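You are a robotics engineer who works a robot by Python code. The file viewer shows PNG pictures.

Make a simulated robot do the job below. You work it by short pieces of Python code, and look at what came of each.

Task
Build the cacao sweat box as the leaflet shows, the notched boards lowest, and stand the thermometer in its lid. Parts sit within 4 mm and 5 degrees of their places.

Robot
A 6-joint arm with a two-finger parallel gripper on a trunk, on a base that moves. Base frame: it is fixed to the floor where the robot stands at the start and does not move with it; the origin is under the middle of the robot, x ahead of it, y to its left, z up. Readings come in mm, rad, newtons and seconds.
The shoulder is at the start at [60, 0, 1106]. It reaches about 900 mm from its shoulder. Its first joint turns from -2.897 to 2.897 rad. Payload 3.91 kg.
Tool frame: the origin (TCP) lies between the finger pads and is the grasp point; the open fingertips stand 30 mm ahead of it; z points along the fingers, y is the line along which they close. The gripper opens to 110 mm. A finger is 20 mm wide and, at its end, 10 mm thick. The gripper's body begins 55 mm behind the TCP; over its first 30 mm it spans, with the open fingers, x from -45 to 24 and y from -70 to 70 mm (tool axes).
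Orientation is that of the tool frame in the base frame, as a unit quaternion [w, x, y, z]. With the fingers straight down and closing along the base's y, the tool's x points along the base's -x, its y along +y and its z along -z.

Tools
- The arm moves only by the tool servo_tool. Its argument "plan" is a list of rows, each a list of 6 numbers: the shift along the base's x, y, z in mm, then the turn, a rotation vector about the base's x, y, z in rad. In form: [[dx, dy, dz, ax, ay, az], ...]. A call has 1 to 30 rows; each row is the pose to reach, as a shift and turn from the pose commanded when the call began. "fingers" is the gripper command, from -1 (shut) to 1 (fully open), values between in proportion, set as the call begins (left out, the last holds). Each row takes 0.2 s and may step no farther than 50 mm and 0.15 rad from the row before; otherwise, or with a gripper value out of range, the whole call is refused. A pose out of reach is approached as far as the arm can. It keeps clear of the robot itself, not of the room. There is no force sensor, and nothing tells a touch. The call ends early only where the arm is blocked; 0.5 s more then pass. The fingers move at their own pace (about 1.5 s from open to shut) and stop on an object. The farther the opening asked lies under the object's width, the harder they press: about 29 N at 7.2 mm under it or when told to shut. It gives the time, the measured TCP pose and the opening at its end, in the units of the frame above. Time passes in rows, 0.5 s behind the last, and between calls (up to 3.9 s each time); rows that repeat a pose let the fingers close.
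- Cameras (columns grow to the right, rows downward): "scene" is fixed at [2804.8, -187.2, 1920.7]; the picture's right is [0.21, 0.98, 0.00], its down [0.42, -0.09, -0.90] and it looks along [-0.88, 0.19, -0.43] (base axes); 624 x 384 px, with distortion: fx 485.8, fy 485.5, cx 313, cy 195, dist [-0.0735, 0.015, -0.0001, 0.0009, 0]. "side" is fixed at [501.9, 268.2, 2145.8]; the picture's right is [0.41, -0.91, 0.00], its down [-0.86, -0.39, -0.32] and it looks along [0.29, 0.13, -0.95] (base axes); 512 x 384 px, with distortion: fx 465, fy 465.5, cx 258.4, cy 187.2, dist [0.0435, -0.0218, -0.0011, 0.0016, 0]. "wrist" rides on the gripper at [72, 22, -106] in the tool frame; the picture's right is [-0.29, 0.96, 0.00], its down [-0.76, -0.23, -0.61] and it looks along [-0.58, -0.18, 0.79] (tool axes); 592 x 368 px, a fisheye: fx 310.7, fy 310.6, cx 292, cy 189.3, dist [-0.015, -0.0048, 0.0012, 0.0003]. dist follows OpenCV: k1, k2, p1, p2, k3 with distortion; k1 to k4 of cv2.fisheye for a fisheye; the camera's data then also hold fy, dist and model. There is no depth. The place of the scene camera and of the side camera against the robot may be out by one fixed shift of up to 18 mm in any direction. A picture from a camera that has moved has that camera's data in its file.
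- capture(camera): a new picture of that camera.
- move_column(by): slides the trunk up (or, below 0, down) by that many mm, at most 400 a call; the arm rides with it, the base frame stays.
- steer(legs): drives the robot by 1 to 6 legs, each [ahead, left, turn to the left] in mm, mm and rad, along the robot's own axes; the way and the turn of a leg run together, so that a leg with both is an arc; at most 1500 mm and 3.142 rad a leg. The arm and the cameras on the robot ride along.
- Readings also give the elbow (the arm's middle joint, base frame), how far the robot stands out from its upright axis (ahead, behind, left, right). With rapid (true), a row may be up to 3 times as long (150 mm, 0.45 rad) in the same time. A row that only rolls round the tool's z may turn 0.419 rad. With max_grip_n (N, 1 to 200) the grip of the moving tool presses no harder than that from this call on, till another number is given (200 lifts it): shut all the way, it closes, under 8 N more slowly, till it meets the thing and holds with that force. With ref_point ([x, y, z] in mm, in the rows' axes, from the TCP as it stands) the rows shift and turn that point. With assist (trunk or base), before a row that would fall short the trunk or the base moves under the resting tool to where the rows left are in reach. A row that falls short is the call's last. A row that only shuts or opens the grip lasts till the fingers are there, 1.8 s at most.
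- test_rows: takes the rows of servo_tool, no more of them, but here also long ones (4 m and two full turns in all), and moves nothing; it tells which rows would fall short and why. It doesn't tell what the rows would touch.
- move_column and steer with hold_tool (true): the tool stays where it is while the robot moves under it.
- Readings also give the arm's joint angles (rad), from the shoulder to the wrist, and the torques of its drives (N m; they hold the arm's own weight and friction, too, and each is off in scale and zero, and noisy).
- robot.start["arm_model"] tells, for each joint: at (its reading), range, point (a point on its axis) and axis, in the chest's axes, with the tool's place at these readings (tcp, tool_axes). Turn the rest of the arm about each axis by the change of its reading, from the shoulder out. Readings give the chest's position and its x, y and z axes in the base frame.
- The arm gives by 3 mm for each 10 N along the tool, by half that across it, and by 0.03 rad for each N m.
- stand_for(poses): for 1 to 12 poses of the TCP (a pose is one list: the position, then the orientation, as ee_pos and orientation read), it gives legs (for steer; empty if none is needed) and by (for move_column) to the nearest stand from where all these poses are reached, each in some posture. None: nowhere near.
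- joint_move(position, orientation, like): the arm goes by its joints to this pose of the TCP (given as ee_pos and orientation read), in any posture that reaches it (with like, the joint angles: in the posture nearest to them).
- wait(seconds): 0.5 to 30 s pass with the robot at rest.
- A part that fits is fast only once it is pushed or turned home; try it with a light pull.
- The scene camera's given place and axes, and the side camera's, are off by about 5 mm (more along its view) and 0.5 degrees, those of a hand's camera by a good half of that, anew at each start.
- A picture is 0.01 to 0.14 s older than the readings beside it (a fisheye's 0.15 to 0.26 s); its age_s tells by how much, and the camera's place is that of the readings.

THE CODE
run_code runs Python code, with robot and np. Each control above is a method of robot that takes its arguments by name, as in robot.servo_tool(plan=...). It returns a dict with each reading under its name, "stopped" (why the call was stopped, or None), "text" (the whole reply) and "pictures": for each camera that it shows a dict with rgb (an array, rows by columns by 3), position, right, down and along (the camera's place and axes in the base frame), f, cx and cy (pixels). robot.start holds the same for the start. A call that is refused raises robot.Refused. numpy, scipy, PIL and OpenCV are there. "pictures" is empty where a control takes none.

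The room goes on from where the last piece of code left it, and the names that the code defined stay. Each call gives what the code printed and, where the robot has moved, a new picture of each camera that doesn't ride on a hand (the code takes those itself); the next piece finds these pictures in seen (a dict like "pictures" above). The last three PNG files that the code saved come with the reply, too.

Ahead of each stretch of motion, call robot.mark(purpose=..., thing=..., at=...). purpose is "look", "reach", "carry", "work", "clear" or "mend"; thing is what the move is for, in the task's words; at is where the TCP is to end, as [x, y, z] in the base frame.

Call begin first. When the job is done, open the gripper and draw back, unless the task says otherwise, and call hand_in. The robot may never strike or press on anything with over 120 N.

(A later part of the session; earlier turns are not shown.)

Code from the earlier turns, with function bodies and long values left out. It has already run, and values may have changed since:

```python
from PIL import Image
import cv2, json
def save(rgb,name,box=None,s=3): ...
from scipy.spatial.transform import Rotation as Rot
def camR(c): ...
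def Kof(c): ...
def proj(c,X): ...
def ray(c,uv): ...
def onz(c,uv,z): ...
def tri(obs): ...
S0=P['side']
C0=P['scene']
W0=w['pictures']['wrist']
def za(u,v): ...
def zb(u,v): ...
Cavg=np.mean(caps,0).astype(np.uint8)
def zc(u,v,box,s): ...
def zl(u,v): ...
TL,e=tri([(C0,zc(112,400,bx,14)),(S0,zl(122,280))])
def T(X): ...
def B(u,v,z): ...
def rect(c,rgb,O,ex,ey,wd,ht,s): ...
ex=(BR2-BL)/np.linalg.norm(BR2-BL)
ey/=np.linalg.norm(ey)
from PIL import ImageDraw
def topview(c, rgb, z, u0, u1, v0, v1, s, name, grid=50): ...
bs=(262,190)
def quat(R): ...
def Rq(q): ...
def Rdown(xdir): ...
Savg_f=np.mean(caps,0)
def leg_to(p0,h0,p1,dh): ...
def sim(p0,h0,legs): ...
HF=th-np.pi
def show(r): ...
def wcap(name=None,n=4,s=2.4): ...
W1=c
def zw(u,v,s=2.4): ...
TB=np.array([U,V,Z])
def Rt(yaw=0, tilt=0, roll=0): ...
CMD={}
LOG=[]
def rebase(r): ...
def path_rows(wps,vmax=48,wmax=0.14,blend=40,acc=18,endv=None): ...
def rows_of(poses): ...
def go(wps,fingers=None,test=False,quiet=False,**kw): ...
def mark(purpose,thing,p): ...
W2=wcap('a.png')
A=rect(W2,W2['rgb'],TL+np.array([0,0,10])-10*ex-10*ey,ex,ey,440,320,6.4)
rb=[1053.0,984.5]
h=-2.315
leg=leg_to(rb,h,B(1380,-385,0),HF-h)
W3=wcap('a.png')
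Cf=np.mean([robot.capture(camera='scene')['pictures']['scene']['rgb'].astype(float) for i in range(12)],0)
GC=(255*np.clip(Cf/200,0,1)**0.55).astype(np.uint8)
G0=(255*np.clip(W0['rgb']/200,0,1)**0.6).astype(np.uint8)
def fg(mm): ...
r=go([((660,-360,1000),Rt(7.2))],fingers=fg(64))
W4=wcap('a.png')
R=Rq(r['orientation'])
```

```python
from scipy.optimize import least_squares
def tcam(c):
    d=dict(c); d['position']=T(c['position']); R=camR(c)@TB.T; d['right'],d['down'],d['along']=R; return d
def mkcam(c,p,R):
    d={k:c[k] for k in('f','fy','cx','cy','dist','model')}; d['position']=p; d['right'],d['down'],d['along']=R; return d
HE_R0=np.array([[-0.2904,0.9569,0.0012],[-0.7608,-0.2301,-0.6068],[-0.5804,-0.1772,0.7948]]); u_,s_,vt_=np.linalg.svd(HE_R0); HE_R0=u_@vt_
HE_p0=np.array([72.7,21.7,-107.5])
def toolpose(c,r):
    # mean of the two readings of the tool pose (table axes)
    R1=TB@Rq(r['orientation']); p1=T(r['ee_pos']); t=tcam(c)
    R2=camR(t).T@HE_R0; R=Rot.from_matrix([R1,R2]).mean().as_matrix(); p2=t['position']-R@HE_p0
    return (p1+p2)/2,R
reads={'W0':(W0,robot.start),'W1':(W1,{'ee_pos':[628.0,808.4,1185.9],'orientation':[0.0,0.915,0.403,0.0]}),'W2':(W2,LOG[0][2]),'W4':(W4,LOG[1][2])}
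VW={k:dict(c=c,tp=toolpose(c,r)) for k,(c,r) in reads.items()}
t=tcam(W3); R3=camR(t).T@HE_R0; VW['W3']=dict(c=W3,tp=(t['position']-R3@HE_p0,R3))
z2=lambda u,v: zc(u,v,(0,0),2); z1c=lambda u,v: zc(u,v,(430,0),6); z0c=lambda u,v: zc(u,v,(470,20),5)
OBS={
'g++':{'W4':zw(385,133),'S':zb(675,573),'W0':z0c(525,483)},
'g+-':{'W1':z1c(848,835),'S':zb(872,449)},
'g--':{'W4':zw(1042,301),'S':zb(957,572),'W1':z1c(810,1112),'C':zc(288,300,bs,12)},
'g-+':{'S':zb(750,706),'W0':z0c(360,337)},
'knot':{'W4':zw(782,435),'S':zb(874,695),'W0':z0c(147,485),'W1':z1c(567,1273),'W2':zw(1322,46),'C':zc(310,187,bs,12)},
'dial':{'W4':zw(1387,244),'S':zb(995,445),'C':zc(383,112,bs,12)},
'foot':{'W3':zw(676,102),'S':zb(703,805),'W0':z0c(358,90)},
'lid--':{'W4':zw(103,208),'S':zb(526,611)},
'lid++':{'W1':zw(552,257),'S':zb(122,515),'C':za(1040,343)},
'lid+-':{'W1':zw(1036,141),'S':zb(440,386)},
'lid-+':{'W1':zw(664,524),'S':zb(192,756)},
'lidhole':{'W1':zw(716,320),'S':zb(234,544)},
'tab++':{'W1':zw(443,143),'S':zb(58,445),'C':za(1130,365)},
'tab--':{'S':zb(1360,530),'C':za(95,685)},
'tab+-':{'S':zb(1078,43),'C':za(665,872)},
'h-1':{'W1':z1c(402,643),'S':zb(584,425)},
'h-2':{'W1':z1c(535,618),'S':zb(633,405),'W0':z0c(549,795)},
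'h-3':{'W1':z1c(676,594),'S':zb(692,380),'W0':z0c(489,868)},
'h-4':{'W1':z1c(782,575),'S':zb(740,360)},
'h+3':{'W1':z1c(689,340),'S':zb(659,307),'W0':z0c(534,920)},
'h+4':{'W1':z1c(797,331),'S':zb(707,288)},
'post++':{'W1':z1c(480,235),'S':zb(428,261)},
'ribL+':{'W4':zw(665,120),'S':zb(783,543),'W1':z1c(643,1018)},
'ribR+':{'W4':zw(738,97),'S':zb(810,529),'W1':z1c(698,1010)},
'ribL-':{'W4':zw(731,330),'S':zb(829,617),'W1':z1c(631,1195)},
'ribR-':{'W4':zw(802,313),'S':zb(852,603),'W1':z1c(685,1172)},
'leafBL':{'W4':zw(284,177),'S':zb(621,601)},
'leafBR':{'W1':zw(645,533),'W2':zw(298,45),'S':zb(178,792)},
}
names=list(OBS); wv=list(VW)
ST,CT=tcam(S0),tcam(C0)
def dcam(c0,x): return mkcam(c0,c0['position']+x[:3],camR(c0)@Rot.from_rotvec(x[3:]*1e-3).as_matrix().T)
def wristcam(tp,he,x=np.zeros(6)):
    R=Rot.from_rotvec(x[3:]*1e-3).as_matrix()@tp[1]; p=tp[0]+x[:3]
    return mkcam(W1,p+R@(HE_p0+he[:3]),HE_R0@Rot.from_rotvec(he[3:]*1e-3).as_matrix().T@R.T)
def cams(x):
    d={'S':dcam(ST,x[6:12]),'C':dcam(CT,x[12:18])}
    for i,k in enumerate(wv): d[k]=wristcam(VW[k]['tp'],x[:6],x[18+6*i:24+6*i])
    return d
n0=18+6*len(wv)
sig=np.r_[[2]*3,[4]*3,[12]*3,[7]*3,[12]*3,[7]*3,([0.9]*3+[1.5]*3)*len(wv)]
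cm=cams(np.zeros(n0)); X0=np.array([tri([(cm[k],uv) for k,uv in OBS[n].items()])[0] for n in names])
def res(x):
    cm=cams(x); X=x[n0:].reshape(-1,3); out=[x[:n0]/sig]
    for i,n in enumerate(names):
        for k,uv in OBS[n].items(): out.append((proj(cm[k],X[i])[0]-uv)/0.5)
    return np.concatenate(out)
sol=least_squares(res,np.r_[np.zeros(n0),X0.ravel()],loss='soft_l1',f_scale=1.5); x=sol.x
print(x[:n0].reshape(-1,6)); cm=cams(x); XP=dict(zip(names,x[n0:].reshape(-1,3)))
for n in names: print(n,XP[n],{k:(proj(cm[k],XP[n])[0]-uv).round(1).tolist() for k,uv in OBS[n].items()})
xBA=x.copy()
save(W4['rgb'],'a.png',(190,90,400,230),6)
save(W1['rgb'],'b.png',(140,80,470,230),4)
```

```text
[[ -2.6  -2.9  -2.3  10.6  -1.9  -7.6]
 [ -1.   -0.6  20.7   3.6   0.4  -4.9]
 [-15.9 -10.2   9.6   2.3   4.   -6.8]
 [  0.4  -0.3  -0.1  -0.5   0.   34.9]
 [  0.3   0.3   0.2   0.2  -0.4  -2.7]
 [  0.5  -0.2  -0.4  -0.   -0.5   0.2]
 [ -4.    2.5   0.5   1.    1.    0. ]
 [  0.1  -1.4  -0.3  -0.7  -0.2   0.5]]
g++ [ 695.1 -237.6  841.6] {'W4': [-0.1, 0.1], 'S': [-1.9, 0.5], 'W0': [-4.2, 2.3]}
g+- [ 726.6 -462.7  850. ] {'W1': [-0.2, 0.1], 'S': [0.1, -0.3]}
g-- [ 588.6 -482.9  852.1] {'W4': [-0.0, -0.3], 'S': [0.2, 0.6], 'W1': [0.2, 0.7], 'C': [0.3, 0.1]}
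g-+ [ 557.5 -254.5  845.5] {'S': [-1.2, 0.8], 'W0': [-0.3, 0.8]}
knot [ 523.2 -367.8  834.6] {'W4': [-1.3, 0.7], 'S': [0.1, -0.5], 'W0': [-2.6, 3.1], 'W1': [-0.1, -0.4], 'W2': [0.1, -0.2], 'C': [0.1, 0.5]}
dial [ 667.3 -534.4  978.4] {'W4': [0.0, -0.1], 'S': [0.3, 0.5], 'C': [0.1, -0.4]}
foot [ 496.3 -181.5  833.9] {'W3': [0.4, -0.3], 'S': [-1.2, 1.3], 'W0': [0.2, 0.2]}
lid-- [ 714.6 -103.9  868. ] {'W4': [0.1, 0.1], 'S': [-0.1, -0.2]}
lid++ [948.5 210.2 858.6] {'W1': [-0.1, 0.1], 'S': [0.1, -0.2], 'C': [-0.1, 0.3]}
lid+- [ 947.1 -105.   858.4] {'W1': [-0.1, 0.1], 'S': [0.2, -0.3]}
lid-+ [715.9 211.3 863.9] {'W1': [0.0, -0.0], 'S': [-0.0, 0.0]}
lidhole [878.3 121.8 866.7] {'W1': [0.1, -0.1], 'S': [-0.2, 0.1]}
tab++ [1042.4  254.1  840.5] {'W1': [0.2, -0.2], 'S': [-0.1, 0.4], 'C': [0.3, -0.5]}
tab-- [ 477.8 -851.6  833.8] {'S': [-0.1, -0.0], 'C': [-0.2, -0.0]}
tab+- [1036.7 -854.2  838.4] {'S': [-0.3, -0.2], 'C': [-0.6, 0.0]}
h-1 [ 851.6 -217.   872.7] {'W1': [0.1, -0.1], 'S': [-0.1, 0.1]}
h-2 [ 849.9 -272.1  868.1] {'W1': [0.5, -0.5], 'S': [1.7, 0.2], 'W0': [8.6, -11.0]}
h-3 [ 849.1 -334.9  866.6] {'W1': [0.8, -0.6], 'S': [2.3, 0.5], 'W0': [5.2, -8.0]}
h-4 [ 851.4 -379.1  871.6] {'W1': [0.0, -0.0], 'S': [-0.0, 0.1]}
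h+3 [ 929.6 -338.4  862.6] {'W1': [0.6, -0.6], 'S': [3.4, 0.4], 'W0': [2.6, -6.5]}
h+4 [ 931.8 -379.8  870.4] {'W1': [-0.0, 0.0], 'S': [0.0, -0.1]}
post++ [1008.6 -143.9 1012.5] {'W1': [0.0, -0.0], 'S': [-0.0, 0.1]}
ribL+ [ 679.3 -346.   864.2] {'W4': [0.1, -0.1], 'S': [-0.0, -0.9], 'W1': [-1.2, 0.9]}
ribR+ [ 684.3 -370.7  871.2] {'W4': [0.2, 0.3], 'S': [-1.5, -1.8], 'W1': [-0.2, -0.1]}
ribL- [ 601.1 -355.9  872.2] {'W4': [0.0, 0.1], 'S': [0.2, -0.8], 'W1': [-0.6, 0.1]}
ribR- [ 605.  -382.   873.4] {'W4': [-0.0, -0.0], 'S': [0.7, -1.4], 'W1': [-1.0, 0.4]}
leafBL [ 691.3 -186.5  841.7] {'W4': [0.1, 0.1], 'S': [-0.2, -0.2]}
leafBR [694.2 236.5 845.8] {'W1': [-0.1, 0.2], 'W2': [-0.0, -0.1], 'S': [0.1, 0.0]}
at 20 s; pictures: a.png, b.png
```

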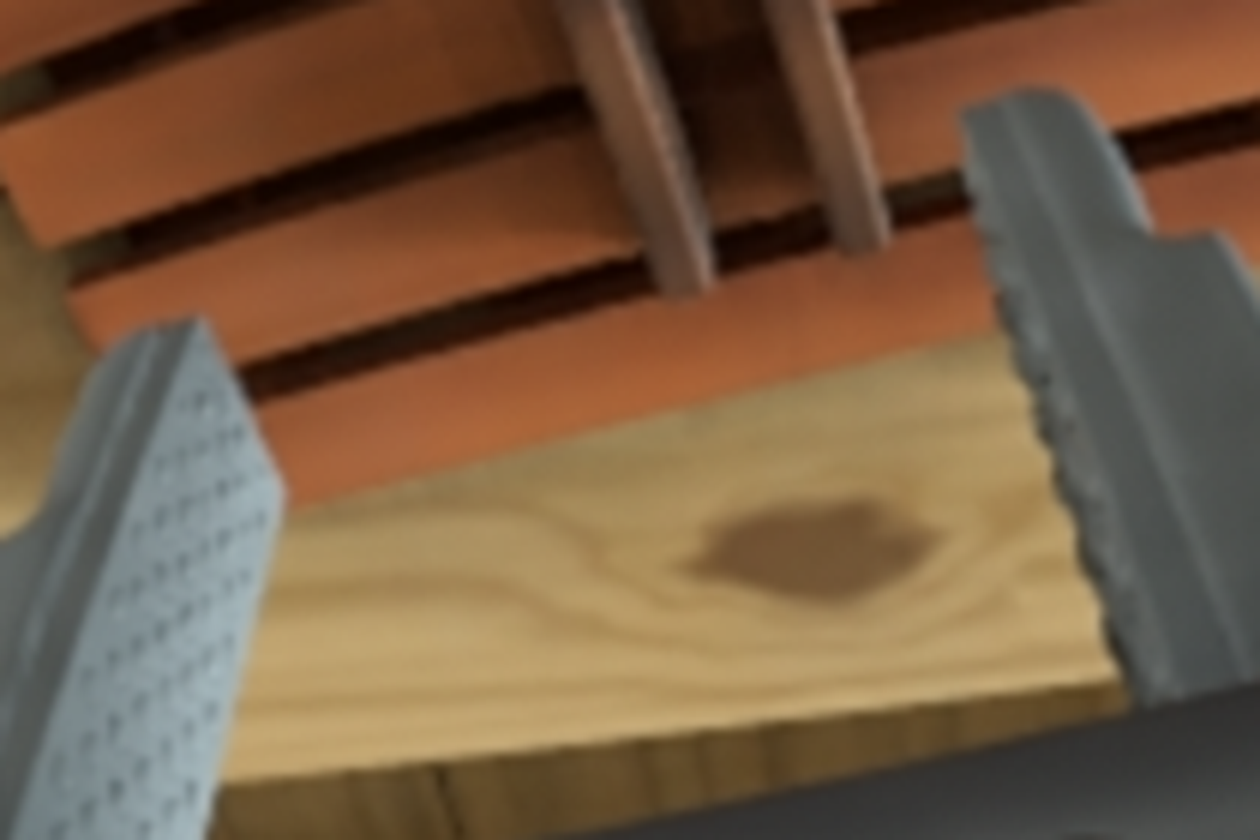

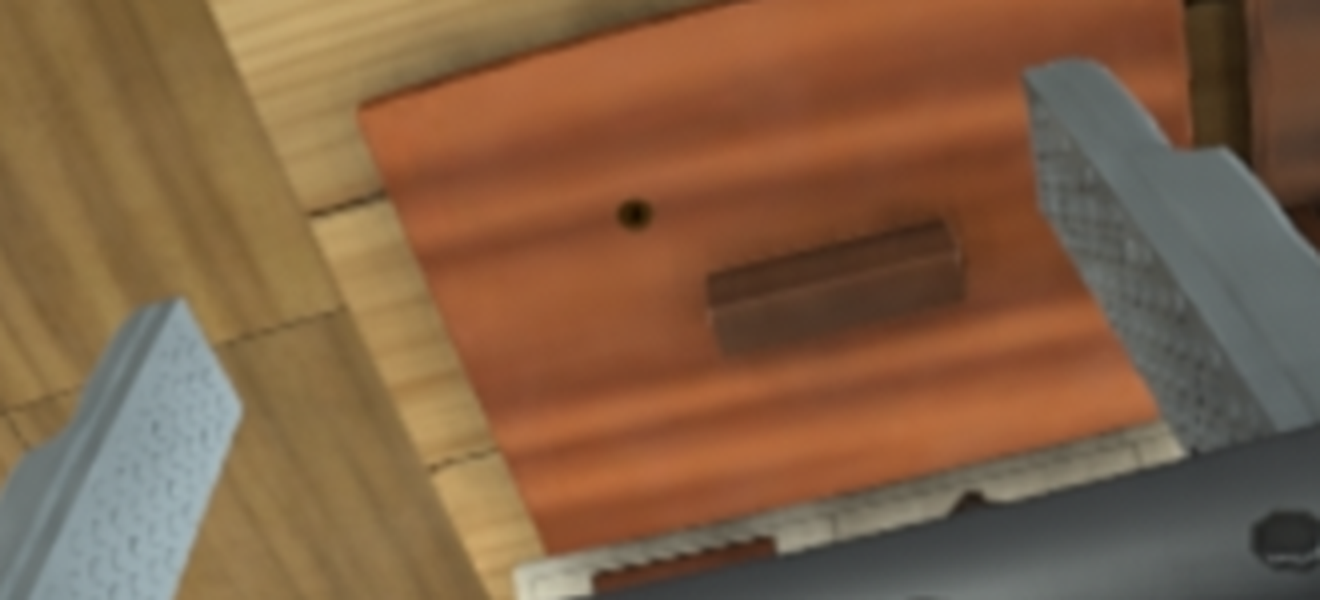

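```python
del OBS['h-2']['W0']; OBS['h-3']['W0']=z0c(549,795); OBS['h-4']['W0']=z0c(489,868); OBS['h+3']['W0']=z0c(590,853); OBS['h+4']['W0']=z0c(534,920)
fa=lambda u,v: zc(u,v,(140,80),4); fb=lambda u,v: zc(u,v,(190,90),6)
FT=[((1,-55),fa(183,298)),((-1,-55),fa(243,408)),((1,55),fa(1024,75)),((-1,55),fa(1040,207)),((1,-32),fb(203,318)),((-1,-32),fb(287,493)),((1,32),fb(961,113))]
def toolcam(he): return wristcam((np.zeros(3),np.eye(3)),he)
def ftres(he,fw,fz,fy):
    c=toolcam(he); return np.concatenate([(proj(c,[s*fw,y+np.sign(y)*fy,fz])[0]-uv) for (s,y),uv in FT])
print(ftres(np.zeros(6),10,30,0))
def res(x):
    cm=cams(x); X=x[n0:-3].reshape(-1,3); out=[x[:n0]/sig,ftres(x[:6],*x[-3:])/0.4,(x[-3:]-[10,30,0])/[1,0.7,0.5]]
    for i,n in enumerate(names):
        for k,uv in OBS[n].items(): out.append((proj(cm[k],X[i])[0]-uv)/0.5)
    return np.concatenate(out)
sol=least_squares(res,np.r_[np.zeros(n0),X0.ravel(),10,30,0],loss='soft_l1',f_scale=1.5); x=sol.x
print(x[:n0].reshape(-1,6),x[-3:],ftres(x[:6],*x[-3:])); cm=cams(x); XP=dict(zip(names,x[n0:-3].reshape(-1,3)))
for n in names: print(n,XP[n],{k:(proj(cm[k],XP[n])[0]-uv).round(1).tolist() for k,uv in OBS[n].items()})
xBA=x.copy()
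```

```text
[3.9 1.4 4.6 2.6 0.3 1.2 1.2 3.2 4.  1.  4.4 2.5 1.1 1.5]
[[ -1.5   1.4  -0.2   4.3  -0.7  -3.8]
 [  2.4  -3.1   9.4   1.5  -2.   -1.5]
 [-13.7   4.1   7.2  -0.1   5.   -5.1]
 [  0.   -0.4   0.5  -0.4  -0.8  -0.4]
 [ -0.1   0.3  -0.7   1.4  -0.6  -0. ]
 [  2.7  -0.   -0.7   0.4  -1.2   0.6]
 [ -2.5   4.9   1.2   1.1   1.2   0.4]
 [  0.1  -2.3  -0.2  -0.9  -0.2   0.6]] [ 9.4 29.5  0.7] [ 0.2  0.1  0.1 -0.1 -0.3 -0.1  0.3  0.3  0.1 -0.1 -0.2 -0.2  0.1  0.1]
g++ [ 700.5 -246.7  851.8] {'W4': [-0.1, 0.2], 'S': [-0.4, -0.6], 'W0': [-1.2, 0.2]}
g+- [ 731.4 -463.8  854. ] {'W1': [0.0, -0.0], 'S': [-0.0, 0.0]}
g-- [ 593.8 -484.1  854.7] {'W4': [0.1, -0.4], 'S': [0.2, 1.4], 'W1': [0.2, 0.5], 'C': [0.3, -0.2]}
g-+ [ 564.8 -263.7  849.5] {'S': [0.3, -0.2], 'W0': [0.1, -0.2]}
knot [ 529.3 -370.9  836.5] {'W4': [-0.8, 0.9], 'S': [0.1, 0.1], 'W0': [-0.4, 0.9], 'W1': [0.1, -0.7], 'W2': [0.2, -0.5], 'C': [0.0, 0.5]}
dial [ 671.1 -534.2  979.8] {'W4': [0.1, -0.2], 'S': [0.2, 1.5], 'C': [-0.1, -0.7]}
foot [ 505.3 -190.4  840.2] {'W3': [0.5, -0.2], 'S': [-0.3, 0.1], 'W0': [0.4, -0.5]}
lid-- [ 719.2 -109.3  867.2] {'W4': [0.1, 0.1], 'S': [-0.1, -0.1]}
lid++ [950.9 203.1 857.7] {'W1': [-0.1, 0.2], 'S': [0.1, -0.4], 'C': [-0.2, 0.5]}
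lid+- [ 949.6 -109.7  860.1] {'W1': [-0.1, 0.1], 'S': [0.2, -0.3]}
lid-+ [719.8 204.1 862.4] {'W1': [0.2, -0.1], 'S': [-0.3, 0.1]}
lidhole [881.  115.3 865.9] {'W1': [0.1, -0.1], 'S': [-0.2, 0.1]}
tab++ [1044.2  246.7  839.3] {'W1': [0.0, -0.1], 'S': [0.0, 0.2], 'C': [0.2, -0.3]}
tab-- [ 486.7 -851.   836.8] {'S': [0.1, 0.0], 'C': [0.2, 0.0]}
tab+- [1041.  -852.4  840.9] {'S': [-0.2, -0.2], 'C': [-0.4, 0.0]}
h-1 [ 854.9 -220.6  874.7] {'W1': [0.2, -0.1], 'S': [-0.1, 0.3]}
h-2 [ 854.8 -270.6  874.8] {'W1': [0.1, -0.1], 'S': [-0.1, 0.1]}
h-3 [ 854.2 -331.4  873.9] {'W1': [0.2, -0.2], 'S': [0.1, 0.5], 'W0': [0.2, -0.0]}
h-4 [ 854.4 -381.4  873.9] {'W1': [-0.0, -0.2], 'S': [0.1, 0.4], 'W0': [0.2, 0.2]}
h+3 [ 934.4 -331.6  874. ] {'W1': [0.1, -0.1], 'S': [0.2, 0.2], 'W0': [0.2, -0.1]}
h+4 [ 934.3 -381.5  873.8] {'W1': [-0.0, -0.1], 'S': [0.0, 0.1], 'W0': [0.0, 0.1]}
post++ [1010.2 -147.6 1012.9] {'W1': [0.0, -0.0], 'S': [-0.0, 0.1]}
ribL+ [ 683.8 -349.2  866.6] {'W4': [0.1, -0.1], 'S': [0.2, -0.5], 'W1': [-0.9, 0.8]}
ribR+ [ 688.5 -373.5  873.2] {'W4': [0.2, 0.3], 'S': [-1.3, -1.3], 'W1': [-0.1, -0.2]}
ribL- [ 606.8 -358.7  874.6] {'W4': [-0.0, 0.1], 'S': [0.2, -0.5], 'W1': [-0.3, -0.1]}
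ribR- [ 610.7 -384.3  876.1] {'W4': [-0.1, 0.0], 'S': [0.6, -1.1], 'W1': [-0.7, 0.2]}
leafBL [ 696.1 -191.6  842.1] {'W4': [0.0, 0.0], 'S': [-0.0, -0.0]}
leafBR [697.8 228.9 844. ] {'W1': [0.2, 0.2], 'W2': [-0.2, -0.2], 'S': [0.0, 0.2]}
at 20 s; pictures: none, as the robot has not moved
```

```python
W4b=wcap('a.png')
print(T(W4b['position']),T(W4['position']),W4b['age_s'])
g1=cv2.cvtColor(W4['rgb'],cv2.COLOR_RGB2GRAY); g2=cv2.cvtColor(W4b['rgb'],cv2.COLOR_RGB2GRAY)
pts=np.array([OBS[n]['W4'] for n in OBS if 'W4' in OBS[n]],np.float32)
p2,st,er=cv2.calcOpticalFlowPyrLK(g1,g2,pts,None,winSize=(15,15)); print((p2-pts).round(2).tolist())
```

```text
[ 734.5 -373.5 1107.7] [ 734.5 -373.5 1107.7] 0.242
[[-0.05999999865889549, -0.05000000074505806], [0.029999999329447746, 0.07999999821186066], [-0.07000000029802322, -0.0], [-0.0, -0.009999999776482582], [-0.019999999552965164, -0.029999999329447746], [-0.009999999776482582, 0.019999999552965164], [0.009999999776482582, 0.009999999776482582], [0.009999999776482582, 0.019999999552965164], [0.009999999776482582, 0.029999999329447746], [-0.009999999776482582, 0.009999999776482582]]
at 20 s; pictures: a.png
```

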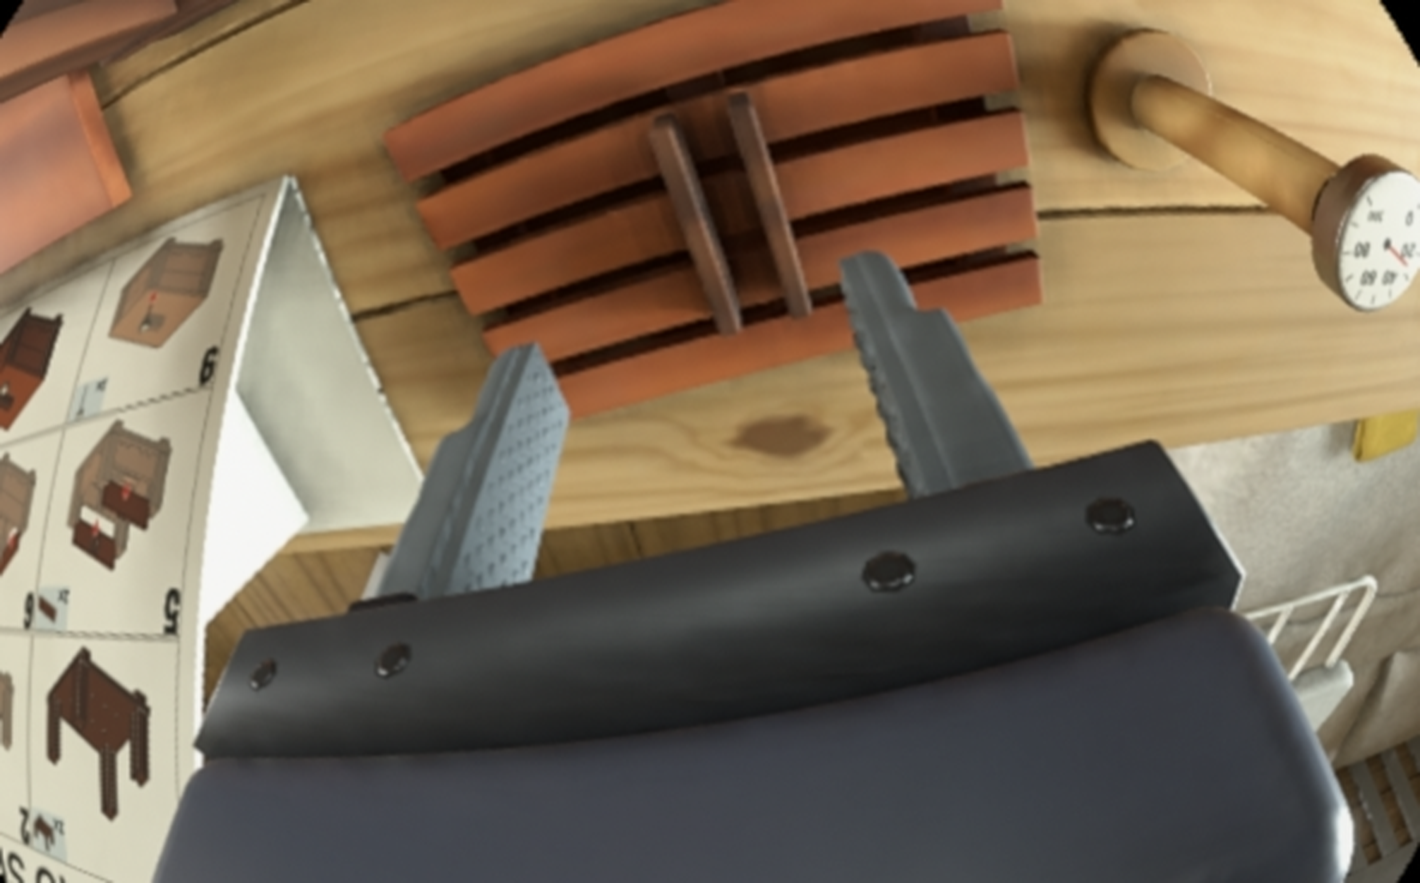

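```python
from scipy.ndimage import map_coordinates, gaussian_filter1d
def Rz(d): c,s=np.cos(np.radians(d)),np.sin(np.radians(d)); return np.array([[c,-s,0],[s,c,0],[0,0,1.]])
def box_edges(lo,hi,top_only=False):
    (a,b,c),(d,e,f)=lo,hi
    E=[[(a,b,f),(d,b,f)],[(d,b,f),(d,e,f)],[(d,e,f),(a,e,f)],[(a,e,f),(a,b,f)]]
    if not top_only:
        E+=[[(x,y,c),(x,y,f)] for x in(a,d) for y in(b,e)]
    return E
def bottom_edges(lo,hi):
    (a,b,c),(d,e,f)=lo,hi
    return [[(a,b,c),(d,b,c)],[(d,b,c),(d,e,c)],[(d,e,c),(a,e,c)],[(a,e,c),(a,b,c)]]
def sbox(a,b): return (np.minimum(a,b),np.maximum(a,b))
def circle(c,r,n=8):
    a=np.arange(n+1)*2*np.pi/n; r=r*2/(1+np.cos(np.pi/n)); p=np.c_[c[0]+r*np.cos(a),c[1]+r*np.sin(a),np.full(n+1,c[2])]
    return [[p[i],p[i+1]] for i in range(n)]
class Obj:
    def __init__(s,E,boxes,R,p): s.E=np.array(E,float).reshape(-1,2,3)@R.T+p; s.boxes=[(np.array(l,float),np.array(h,float),R,np.array(p,float)) for l,h in boxes]
def hidden(o,X,boxes,sh=0.25):
    hid=np.zeros(len(X),bool)
    for lo,hi,R,p in boxes:
        a=(o-p)@R; d=(X-p)@R-a; d=np.where(np.abs(d)<1e-9,1e-9,d)
        t1=(lo+sh-a)/d; t2=(hi-sh-a)/d; tn=np.minimum(t1,t2).max(1); tf=np.maximum(t1,t2).min(1)
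        hid|=(tn<tf)&(tn<1)&(tf>0)
    return hid
BODY=np.array([zw(*q) for q in [(0,883),(150,883),(185,745),(238,620),(600,558),(900,492),(1160,430),(1250,470),(1258,600),(1365,800),(1365,883)]])
WMASK=np.ones((368,592),np.uint8); cv2.fillPoly(WMASK,[BODY.round().astype(np.int32)],0)
yy,xx=np.mgrid[:368,:592]; WMASK[np.hypot(xx-292,yy-189)>322]=0; WMASK[:3]=0;WMASK[:,:3]=0;WMASK[:,-3:]=0;WMASK[-3:]=0
def finger_boxes(gap,R,p,m=1.2):
    out=[]
    for s in(-1,1):
        for a,b in [((-10-m,s*(gap/2-m),-60),(10+m,s*(gap/2+10+m),30+m)),((-11-m,s*(gap/2-m),-60),(11+m,s*(gap/2+16+m),12+m)),((-14,s*(gap/2-m),-70),(16,s*(gap/2+18),-44))]:
            lo,hi=sbox(np.array(a,float),np.array(b,float)); out.append((lo,hi,R,p))
    return out
HE=['hx','hy','hz','ha','hb','hc']
PR={}; SG={}
def setp(**k):
    for n,(v,s) in k.items(): PR[n]=float(v); SG[n]=(float(v),float(s))
VIEWS={}
def addview(name,c,objs,tp=None,gap=110,sp=1.2,sr=2.0,mask=None,fixed=None):
    VIEWS[name]=dict(c=c,img=c['rgbf'] if 'rgbf' in c else c['rgb'].astype(float),objs=objs,tp=tp,gap=gap,mask=mask,fixed=fixed)
    if tp is not None:
        for i in range(6): PR[f'{name}.{i}']=0.; SG[f'{name}.{i}']=(0.,sp if i<3 else sr)
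def vtool(n,P):
    x=np.array([P[f'{n}.{i}'] for i in range(6)]); tp=VIEWS[n]['tp']
    return tp[0]+x[:3],Rot.from_rotvec(x[3:]*1e-3).as_matrix()@tp[1]
def vcam(n,P):
    v=VIEWS[n]
    if v['tp'] is None: return dcam({'S':ST,'C':CT}[v['fixed']],np.array([P[f"{v['fixed']}.{i}"] for i in range(6)]))
    return wristcam(vtool(n,P),np.array([P[k] for k in HE]))
def vobjs(n,P): return [f(P,n) for f in VIEWS[n]['objs']]
def samples(n,P,step=3.):
    v=VIEWS[n]; c=vcam(n,P); O=vobjs(n,P); E=np.concatenate([o.E for o in O]); boxes=sum([o.boxes for o in O],[])
    if v['tp'] is not None: p,R=vtool(n,P); boxes=boxes+finger_boxes(v['gap'],R,p)
    L=np.linalg.norm(proj(c,E[:,0])-proj(c,E[:,1]),axis=1); ei=[];tt=[]
    for i,l in enumerate(L):
        if l<1.5 or not np.isfinite(l): continue
        m=min(max(int((l-3)/step),1),40); e=min(1.5/l,0.4); ei+= [i]*m; tt+=list(e+(1-2*e)*(np.arange(m)+.5)/m)
    ei=np.array(ei);tt=np.array(tt); X=E[ei,0]+(E[ei,1]-E[ei,0])*tt[:,None]
    uv=proj(c,X); H,Wd=v['img'].shape[:2]
    ok=(uv[:,0]>3)&(uv[:,0]<Wd-4)&(uv[:,1]>3)&(uv[:,1]<H-4)&(((X-c['position'])@c['along'])>5)
    ok&=~hidden(c['position'],X,boxes)
    iu=np.clip(uv.round().astype(int),0,[Wd-1,H-1])
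    if v['tp'] is not None: ok&=WMASK[iu[:,1],iu[:,0]]>0
    if v['mask'] is not None: ok&=v['mask'][iu[:,1],iu[:,0]]>0
    ei,tt,X,uv=ei[ok],tt[ok],X[ok],uv[ok]
    d=E[ei,1]-E[ei,0]; d/=np.linalg.norm(d,axis=1)[:,None]; tg=proj(c,X+0.2*d)-uv; tg/=np.linalg.norm(tg,axis=1)[:,None]+1e-12
    return ei,tt,uv,tg
def measure(n,P,rng,thr=3.0):
    ei,tt,uv,tg=samples(n,P); nm=np.c_[-tg[:,1],tg[:,0]]; img=VIEWS[n]['img']
    # drop samples with another parallel edge too close
    D=uv[:,None]-uv[None]; dn=np.abs((D*nm[:,None]).sum(2)); dt=np.abs((D*tg[:,None]).sum(2)); par=np.abs(tg@tg.T)>0.9
    crowd=((dn<2.0)&(dn>0.35)&(dt<2.0)&par&(ei[:,None]!=ei[None])).any(1)
    off=np.arange(-rng-2,rng+2.01,0.25); prof=np.zeros((len(uv),len(off),3))
    for a in(-1,0,1):
        q=uv[:,None]+off[None,:,None]*nm[:,None]+a*tg[:,None]
        for ch in range(3): prof[...,ch]+=map_coordinates(img[...,ch],[q[...,1],q[...,0]],order=1,mode='nearest')/3
    g=np.linalg.norm(gaussian_filter1d(prof,2.2,axis=1,order=1),axis=2)*4
    pk=np.zeros_like(g,bool); pk[:,1:-1]=(g[:,1:-1]>=g[:,:-2])&(g[:,1:-1]>g[:,2:]); pk&=np.abs(off)<=rng
    sc=np.where(pk,g*np.exp(-0.5*(off/(rng*0.7))**2),0); j=np.clip(sc.argmax(1),1,len(off)-2); i=np.arange(len(uv))
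    a,b,cc=g[i,j-1],g[i,j],g[i,j+1]; dd=0.25*0.5*(a-cc)/np.minimum(a-2*b+cc,-1e-9)
    ok=(sc.max(1)>0)&(b>thr)&~crowd
    q=uv+(off[j]+np.clip(dd,-.25,.25))[:,None]*nm; wgt=np.clip(b/15,0.25,1)
    return dict(ei=ei[ok],tt=tt[ok],q=q[ok],nm=nm[ok],w=wgt[ok])
def vres(n,P,m):
    E=np.concatenate([o.E for o in vobjs(n,P)]); X=E[m['ei'],0]+(E[m['ei'],1]-E[m['ei'],0])*m['tt'][:,None]
    return ((proj(vcam(n,P),X)-m['q'])*m['nm']).sum(1)
class Tr(dict):
    def __init__(s,d): super().__init__(d); s.used=set()
    def __getitem__(s,k): s.used.add(k); return super().__getitem__(k)
MEAS={}
def fit(views,free,rngs=(4,3,2,1.5,1.2),extra=None,spx=0.8,verbose=True):
    free=[k for k in PR if any(k==f or (f.endswith('*') and k.startswith(f[:-1])) for f in free)]
    for rng in rngs:
        M={n:measure(n,PR,rng) for n in views}
        for it in range(3):
            H=np.diag([1/SG[k][1]**2 for k in free]); b=np.array([(PR[k]-SG[k][0])/SG[k][1]**2 for k in free])
            blocks=[(lambda P,n=n:vres(n,P,M[n]),M[n]['w']/spx,max(0.35,rng/5)) for n in views]
            if extra: blocks+=[(e,1.,None) for e in extra]
            for f,wg,cs in blocks:
                tr=Tr(PR); r0=f(tr); J=np.zeros((len(r0),len(free)))
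                for j,k in enumerate(free):
                    if k in tr.used: P2=dict(PR); P2[k]+=0.01; J[:,j]=(f(P2)-r0)/0.01
                ww=wg**2*(1/(1+(r0/cs)**2) if cs else np.ones(len(r0)))
                H+=J.T@(J*ww[:,None]); b+=J.T@(ww*r0)
            dx=-np.linalg.solve(H,b)
            for k,d in zip(free,dx): PR[k]+=d
    sd=np.sqrt(np.diag(np.linalg.inv(H))); MEAS.update(M)
    if verbose:
        print({n:(len(M[n]['ei']),round(float(np.median(np.abs(vres(n,PR,M[n])))),2)) for n in views})
        print('  '.join(f'{k}={PR[k]:.2f}({s:.2f})' for k,s in zip(free,sd)))
def overlay(n,name,box=None,s=2.4,gamma=1.,pts=True):
    img=VIEWS[n]['img']; img=(255*np.clip(img/255,0,1)**gamma).astype(np.uint8); im=Image.fromarray(img); box=box or (0,0,im.width,im.height)
    im=im.crop(box); im=im.resize((int(im.width*s),int(im.height*s)),Image.BICUBIC); d=ImageDraw.Draw(im)
    ei,tt,uv,tg=samples(n,PR); f=lambda q:((q[0]-box[0]+.5)*s-.5,(q[1]-box[1]+.5)*s-.5)
    for q,t in zip(uv,tg): d.line([f(q-t*.6),f(q+t*.6)],fill=(0,255,255))
    im.save(name)
for i,k in enumerate(HE): PR[k]=xBA[i]; SG[k]=(0.,2. if i<3 else 4.)
for i in range(6):
    PR[f'S.{i}']=xBA[6+i]; SG[f'S.{i}']=(0,12 if i<3 else 7); PR[f'C.{i}']=xBA[12+i]; SG[f'C.{i}']=(0,12 if i<3 else 7)
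setp(fw=(9.6,1),fz=(30,.5),fy=(0.3,.5))
def ft_extra(P): return ftres(np.array([P[k] for k in HE]),P['fw'],P['fz'],P['fy'])/0.35
setp(gu=(647.5,5),gv=(-365,5),gz=(853,5),gyaw=(8,2),gL=(220,4),gW=(140,4),gs=(22,2),gt=(8,2),grw=(16,2),grt=(7,2),grL=(80,4),grh=(20,3))
def grate_local(P):
    E=[];Bx=[]; pit=(P['gW']-P['gs'])/4
    for i in range(-2,3):
        b=((i*pit-P['gs']/2,-P['gL']/2,-P['gt']),(i*pit+P['gs']/2,P['gL']/2,0)); Bx.append(b); E+=box_edges(*b,top_only=True)
    for s in(-1,1):
        b=sbox(np.array([-P['grL']/2,s*P['grw']/2,0]),np.array([P['grL']/2,s*(P['grw']/2+P['grt']),P['grh']])); Bx.append(b); E+=box_edges(*b)+bottom_edges(*b)
    return E,Bx
def grate(P,n): return Obj(*grate_local(P),Rz(P['gyaw']),np.array([P['gu'],P['gv'],P['gz']]))
setp(bu=(894.4,5),bv=(-301.2,5),bz=(874,5),byaw=(0,1),bL=(310,4),bW=(230,4),bp=(42,2),bh=(140,4),bs=(15,2),bd=(8,2),bpL=(312,5),bpW=(232,5),bso=(21,1.5),hv1=(30.4,1),hv2=(80.4,1),hu=(40,1),hr=(3.6,1))
def base_local(P,holes=True):
    E=[];Bx=[]; p,s,d,h,o=P['bp'],P['bs']/2,P['bd'],P['bh'],P['bso']
    for su in(-1,1):
        for sv in(-1,1):
            f=lambda a,b,z:np.array([su*(P['bW']/2-a),sv*(P['bL']/2-b),z])
            poly=[(0,0),(0,p),(o-s,p),(o-s,p-d),(o+s,p-d),(o+s,p),(p,p),(p,o+s),(p-d,o+s),(p-d,o-s),(p,o-s),(p,0)]
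            for i,q in enumerate(poly):
                E.append([f(*q,h),f(*poly[(i+1)%12],h)])
                if i not in(3,4,8,9): E.append([f(*q,0),f(*q,h)])
            for a,b in [((0,0),(p-d,p-d)),((0,0),(o-s,p)),((0,0),(p,o-s)),((o+s,o+s),(p,p))]: Bx.append(sbox(f(*a,0),f(*b,h)))
    b=((-P['bpW']/2,-P['bpL']/2,-14),(P['bpW']/2,P['bpL']/2,0)); Bx.append(b); E+=box_edges(*b,top_only=True)
    if holes:
        for su in(-1,1):
            for y in(-P['hv2'],-P['hv1'],P['hv1'],P['hv2']): E+=circle((su*P['hu'],y,0.01),P['hr'])
    return E,Bx
def base(P,n): return Obj(*base_local(P),Rz(P['byaw']),np.array([P['bu'],P['bv'],P['bz']]))
addview('S0',dict(rgbf=Savg_f),[grate,base],fixed='S')
addview('C0',dict(rgbf=Cavg.astype(float)),[base],fixed='C')
for i,k in enumerate(wv):
    if k in('W0','W1','W4'):
        addview(k,VW[k]['c'],[grate,base] if k!='W4' else [grate],tp=VW[k]['tp'],gap=64 if k=='W4' else 110,sp=2)
        for j in range(6): PR[f'{k}.{j}']=xBA[18+6*i+j]
fit(['S0','W0','W1','W4'],['g*','b*','h*','S.*','W*','f*'],extra=[ft_extra],rngs=(2.5,2,1.5,1.2))
overlay('W4','a.png',(140,0,460,190),4.4); overlay('W1','b.png',(430,0,592,230),5); overlay('S0','c.png',(160,125,360,330),6)
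```

```text
{'S0': (499, 0.18), 'W0': (325, 0.13), 'W1': (434, 0.12), 'W4': (507, 0.14)}
hx=-1.39(0.44)  hy=1.31(0.32)  hz=1.00(0.80)  ha=4.32(1.62)  hb=-3.75(1.83)  hc=-3.48(1.41)  S.0=3.55(4.35)  S.1=-0.97(4.62)  S.2=4.98(3.31)  S.3=-1.74(3.50)  S.4=-0.54(3.18)  S.5=-3.96(2.25)  fw=9.41(0.09)  fz=29.94(0.48)  fy=0.52(0.23)  gu=646.74(1.26)  gv=-367.44(1.25)  gz=853.88(1.61)  gyaw=7.73(0.12)  gL=221.19(0.82)  gW=141.53(0.48)  gs=21.82(0.11)  gt=8.00(2.00)  grw=17.94(0.20)  grt=6.37(0.17)  grL=84.31(0.92)  grh=19.95(0.90)  bu=894.01(1.31)  bv=-303.82(1.27)  bz=872.01(1.61)  byaw=-0.11(0.13)  bL=312.82(0.95)  bW=232.68(0.82)  bp=42.42(0.27)  bh=141.43(0.69)  bs=13.95(0.51)  bd=8.27(0.70)  bpL=318.78(1.26)  bpW=237.81(0.80)  bso=21.11(0.34)  hv1=30.10(0.58)  hv2=80.30(0.60)  hu=40.00(0.63)  hr=4.09(0.39)  W0.0=0.32(1.73)  W0.1=-0.82(1.53)  W0.2=-0.64(1.61)  W0.3=-0.49(1.75)  W0.4=0.96(1.69)  W0.5=-0.17(1.59)  W1.0=0.70(1.56)  W1.1=-1.82(1.54)  W1.2=-2.58(1.39)  W1.3=0.04(1.62)  W1.4=-0.16(1.67)  W1.5=0.70(1.58)  W4.0=-0.93(1.27)  W4.1=3.47(1.26)  W4.2=3.26(1.39)  W4.3=0.61(1.67)  W4.4=1.25(1.92)  W4.5=0.45(1.64)
at 20 s; pictures: a.png, b.png, c.png
```

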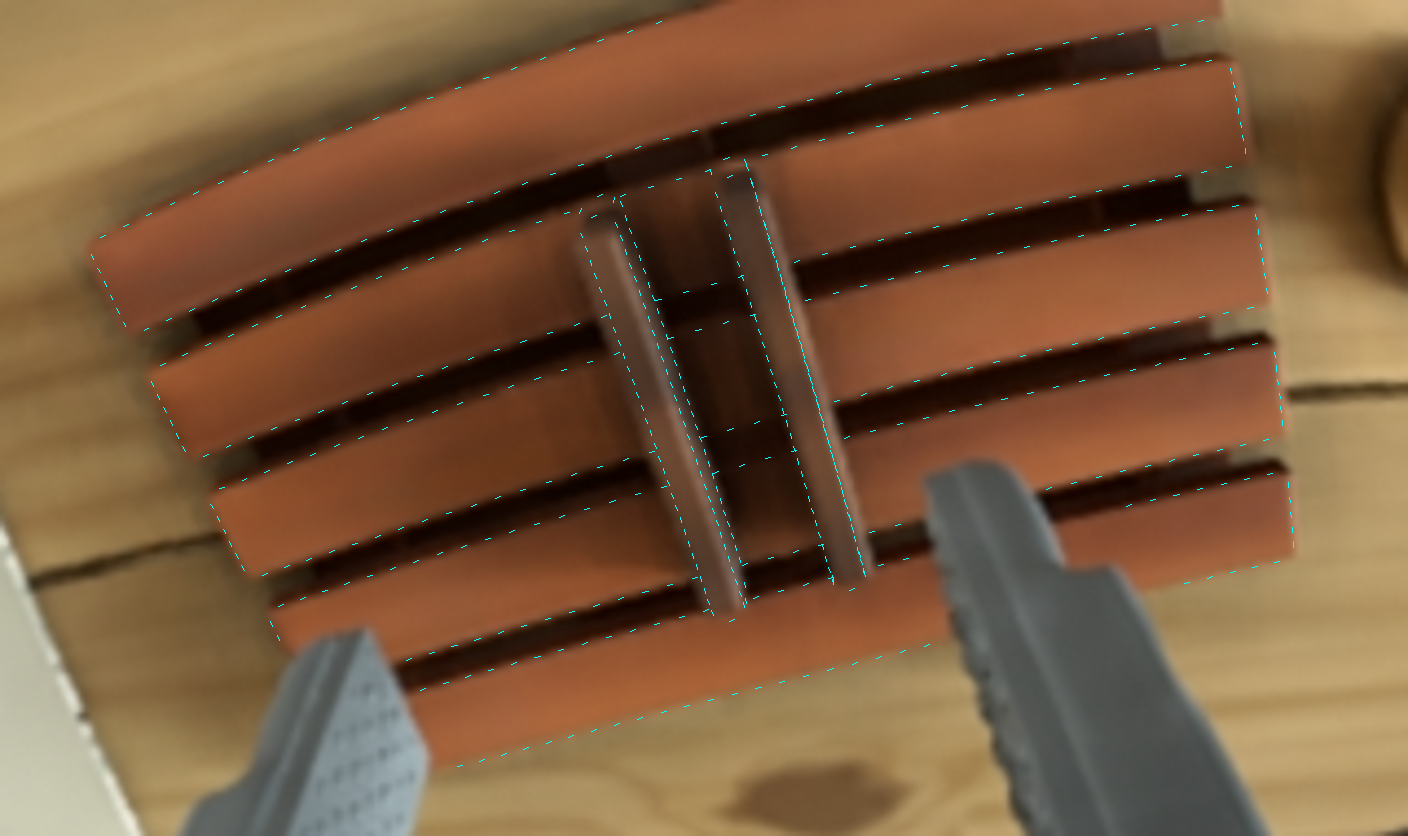

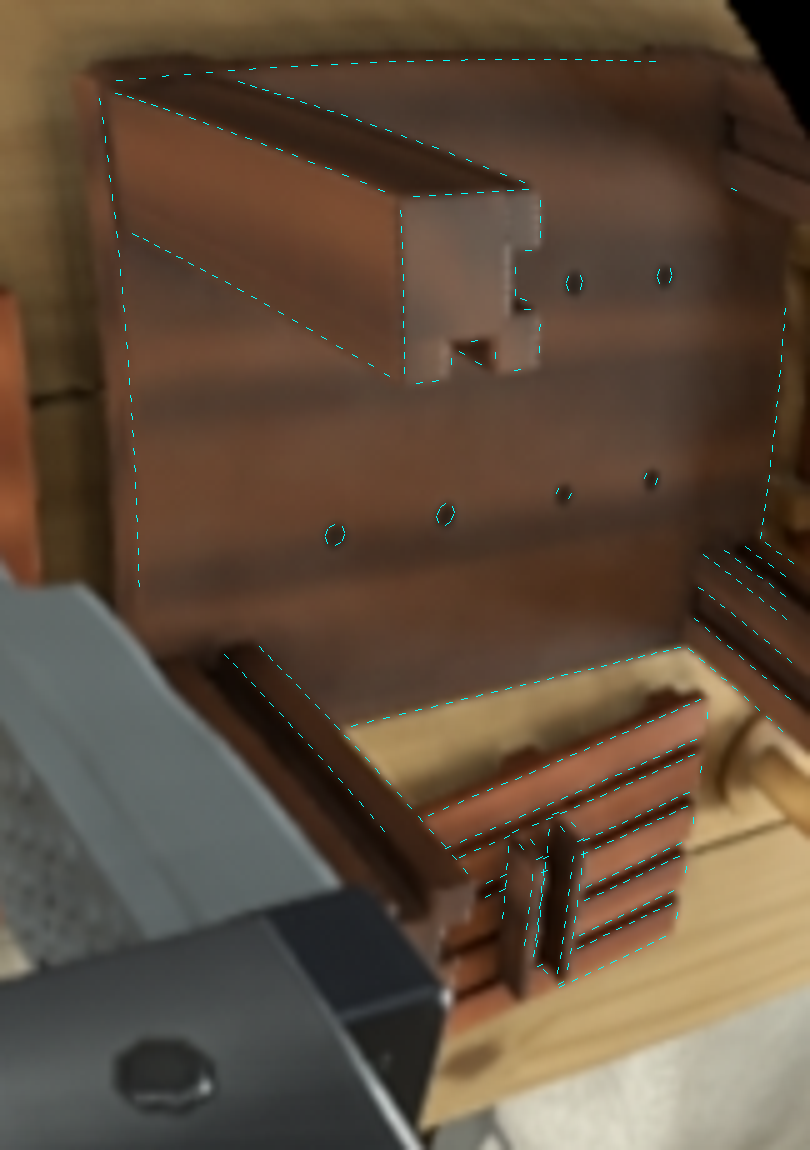

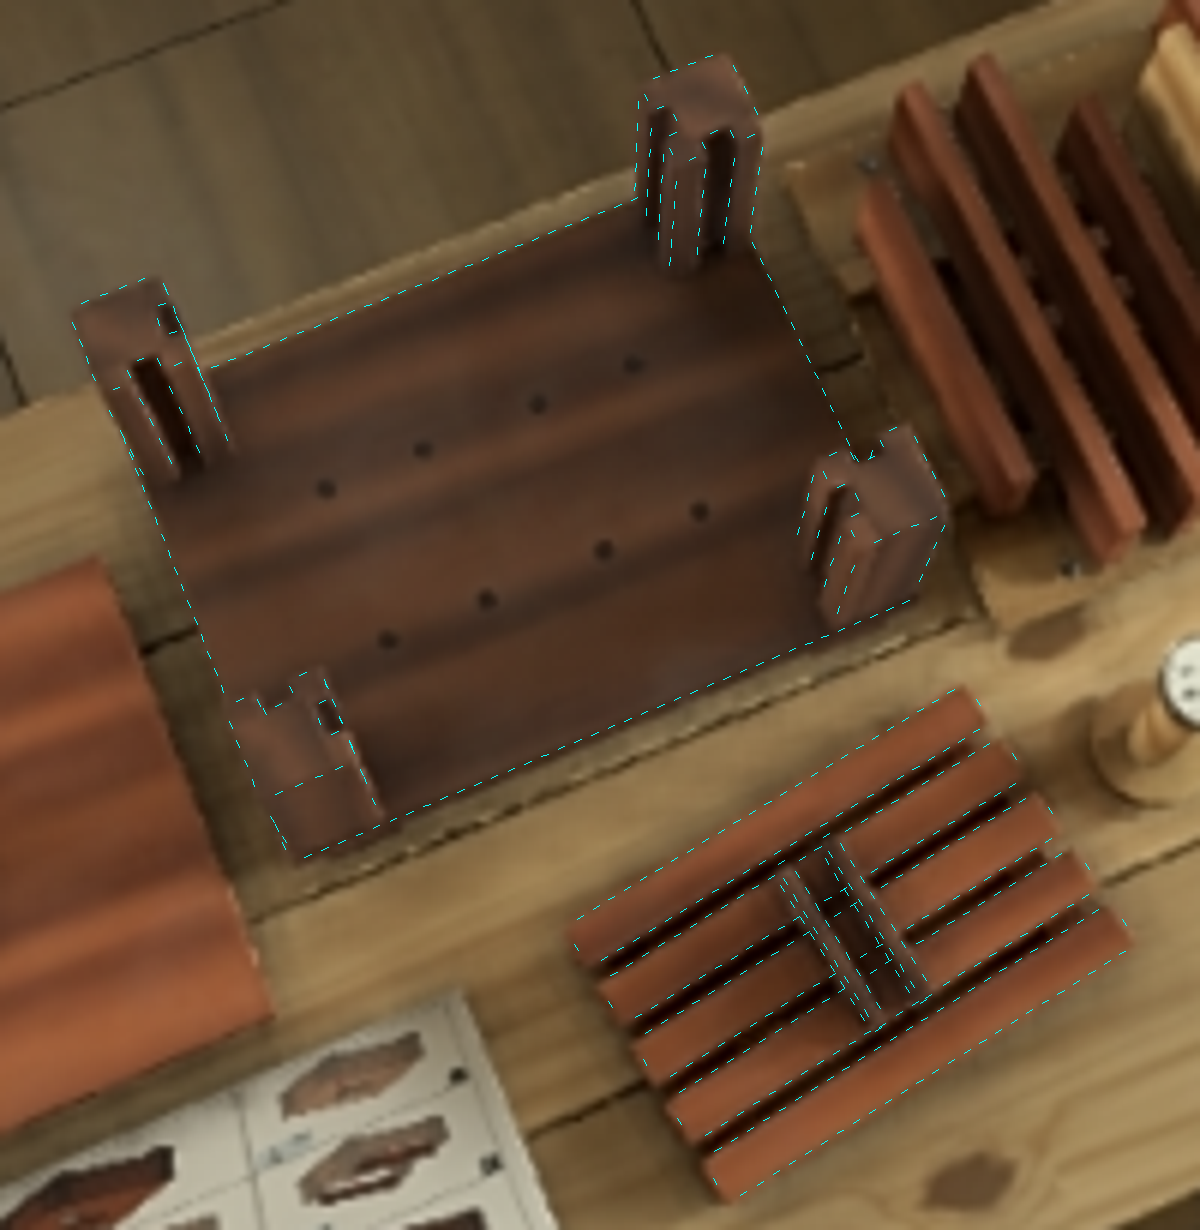

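```python
PR.update(grw=16,grt=8,grL=80,grh=20)
fit(['S0','W0','W1','W4'],['g*','b*','h*','S.*','W*','f*'],extra=[ft_extra],rngs=(1.2,1.2),verbose=False)
print({k:round(PR[k],2) for k in PR if k[0]=='g'})
def yawof(R): return np.degrees(np.arctan2(R[1,0],R[0,0]))
def offs(n):
    p,R=vtool(n,PR); return p-VIEWS[n]['cmd'][0], R@VIEWS[n]['cmd'][1].T
def cmd_for(n,p,R):
    dp,dR=offs(n); return np.array(p)-dp, dR.T@R
VIEWS['W4']['cmd']=(CMD['p'].copy(),CMD['R'].copy())
print(offs('W4')[0],np.degrees(Rot.from_matrix(offs('W4')[1]).as_rotvec()).round(2).tolist())
def look(name,objs,gap=None,png=None,sp=2.,sr=2.5,wait=False):
    r=CMD['r']; c=wcap(png)
    addview(name,c,objs,tp=toolpose(c,r),gap=gap or r['finger_gap'],sp=sp,sr=sr); VIEWS[name]['cmd']=(CMD['p'].copy(),CMD['R'].copy()); VIEWS[name]['r']=r
    return c
def vinfo(n):
    p,R=vtool(n,PR); dp,dR=offs(n); print(n,'tool',p,'yaw %.2f'%yawof(R),'tilt',np.degrees(R[:2,2]).round(2).tolist(),'est-cmd',dp,np.degrees(Rot.from_matrix(dR).as_rotvec()).round(2).tolist(),'read-cmd',VIEWS[n]['tp'][0]-VIEWS[n]['cmd'][0])
p,R=cmd_for('W4',(PR['gu'],PR['gv'],PR['gz']+36),Rt(PR['gyaw'])); print(p)
R=Rt(PR['gyaw'])
mark('reach','the grate',p)
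r=go([(p+[0,0,50],R),(p,R,25)],fingers=fg(52))
look('W5',[grate],png='a.png')
for j in range(3): PR[f'W5.{j}']=PR[f'W4.{j}']
fit(['W5'],['W5.*'],rngs=(6,4,3,2,1.5)); vinfo('W5'); overlay('W5','b.png')
```

```text
{'gu': np.float64(646.8), 'gv': np.float64(-367.15), 'gz': np.float64(853.9), 'gyaw': np.float64(7.73), 'gL': np.float64(221.45), 'gW': np.float64(141.63), 'gs': np.float64(21.84), 'gt': np.float64(8.0), 'grw': np.float64(17.68), 'grt': np.float64(6.57), 'grL': np.float64(79.03), 'grh': np.float64(21.84)}
[-1.2  2.3  3.8] [0.12, -0.05, -0.14]
[ 648.  -369.5  886.1]
t 21.3 stop None tcp [ 646.9 -371.2  887.5] yaw 7.58 tilt(u,v) 0.15 0.07 gap 51.5 base [1384.3 -381.5] -2.314
   j [0.021, 1.391, 0.0, 0.414, -0.002, 1.34, -0.152] tq [0.15, -21.09, -0.44, -5.83, -0.04, -0.01, -0.1] trunk [-546.0, 44.0]
   read-cmd [-1.1 -1.7  1.4] [0.07, -0.15, -0.15]
{'W5': (137, 0.71)}
W5.0=-1.43(0.26)  W5.1=5.16(0.17)  W5.2=1.77(0.44)  W5.3=0.05(2.16)  W5.4=0.14(2.47)  W5.5=-0.03(2.03)
W5 tool [ 646.3 -366.   889.2] yaw 7.56 tilt [0.13, 0.06] est-cmd [-1.7  3.5  3.1] [0.06, -0.13, -0.17] read-cmd [-0.3 -1.7  1.4]
at 21 s; pictures: scene, side, a.png, b.png
```

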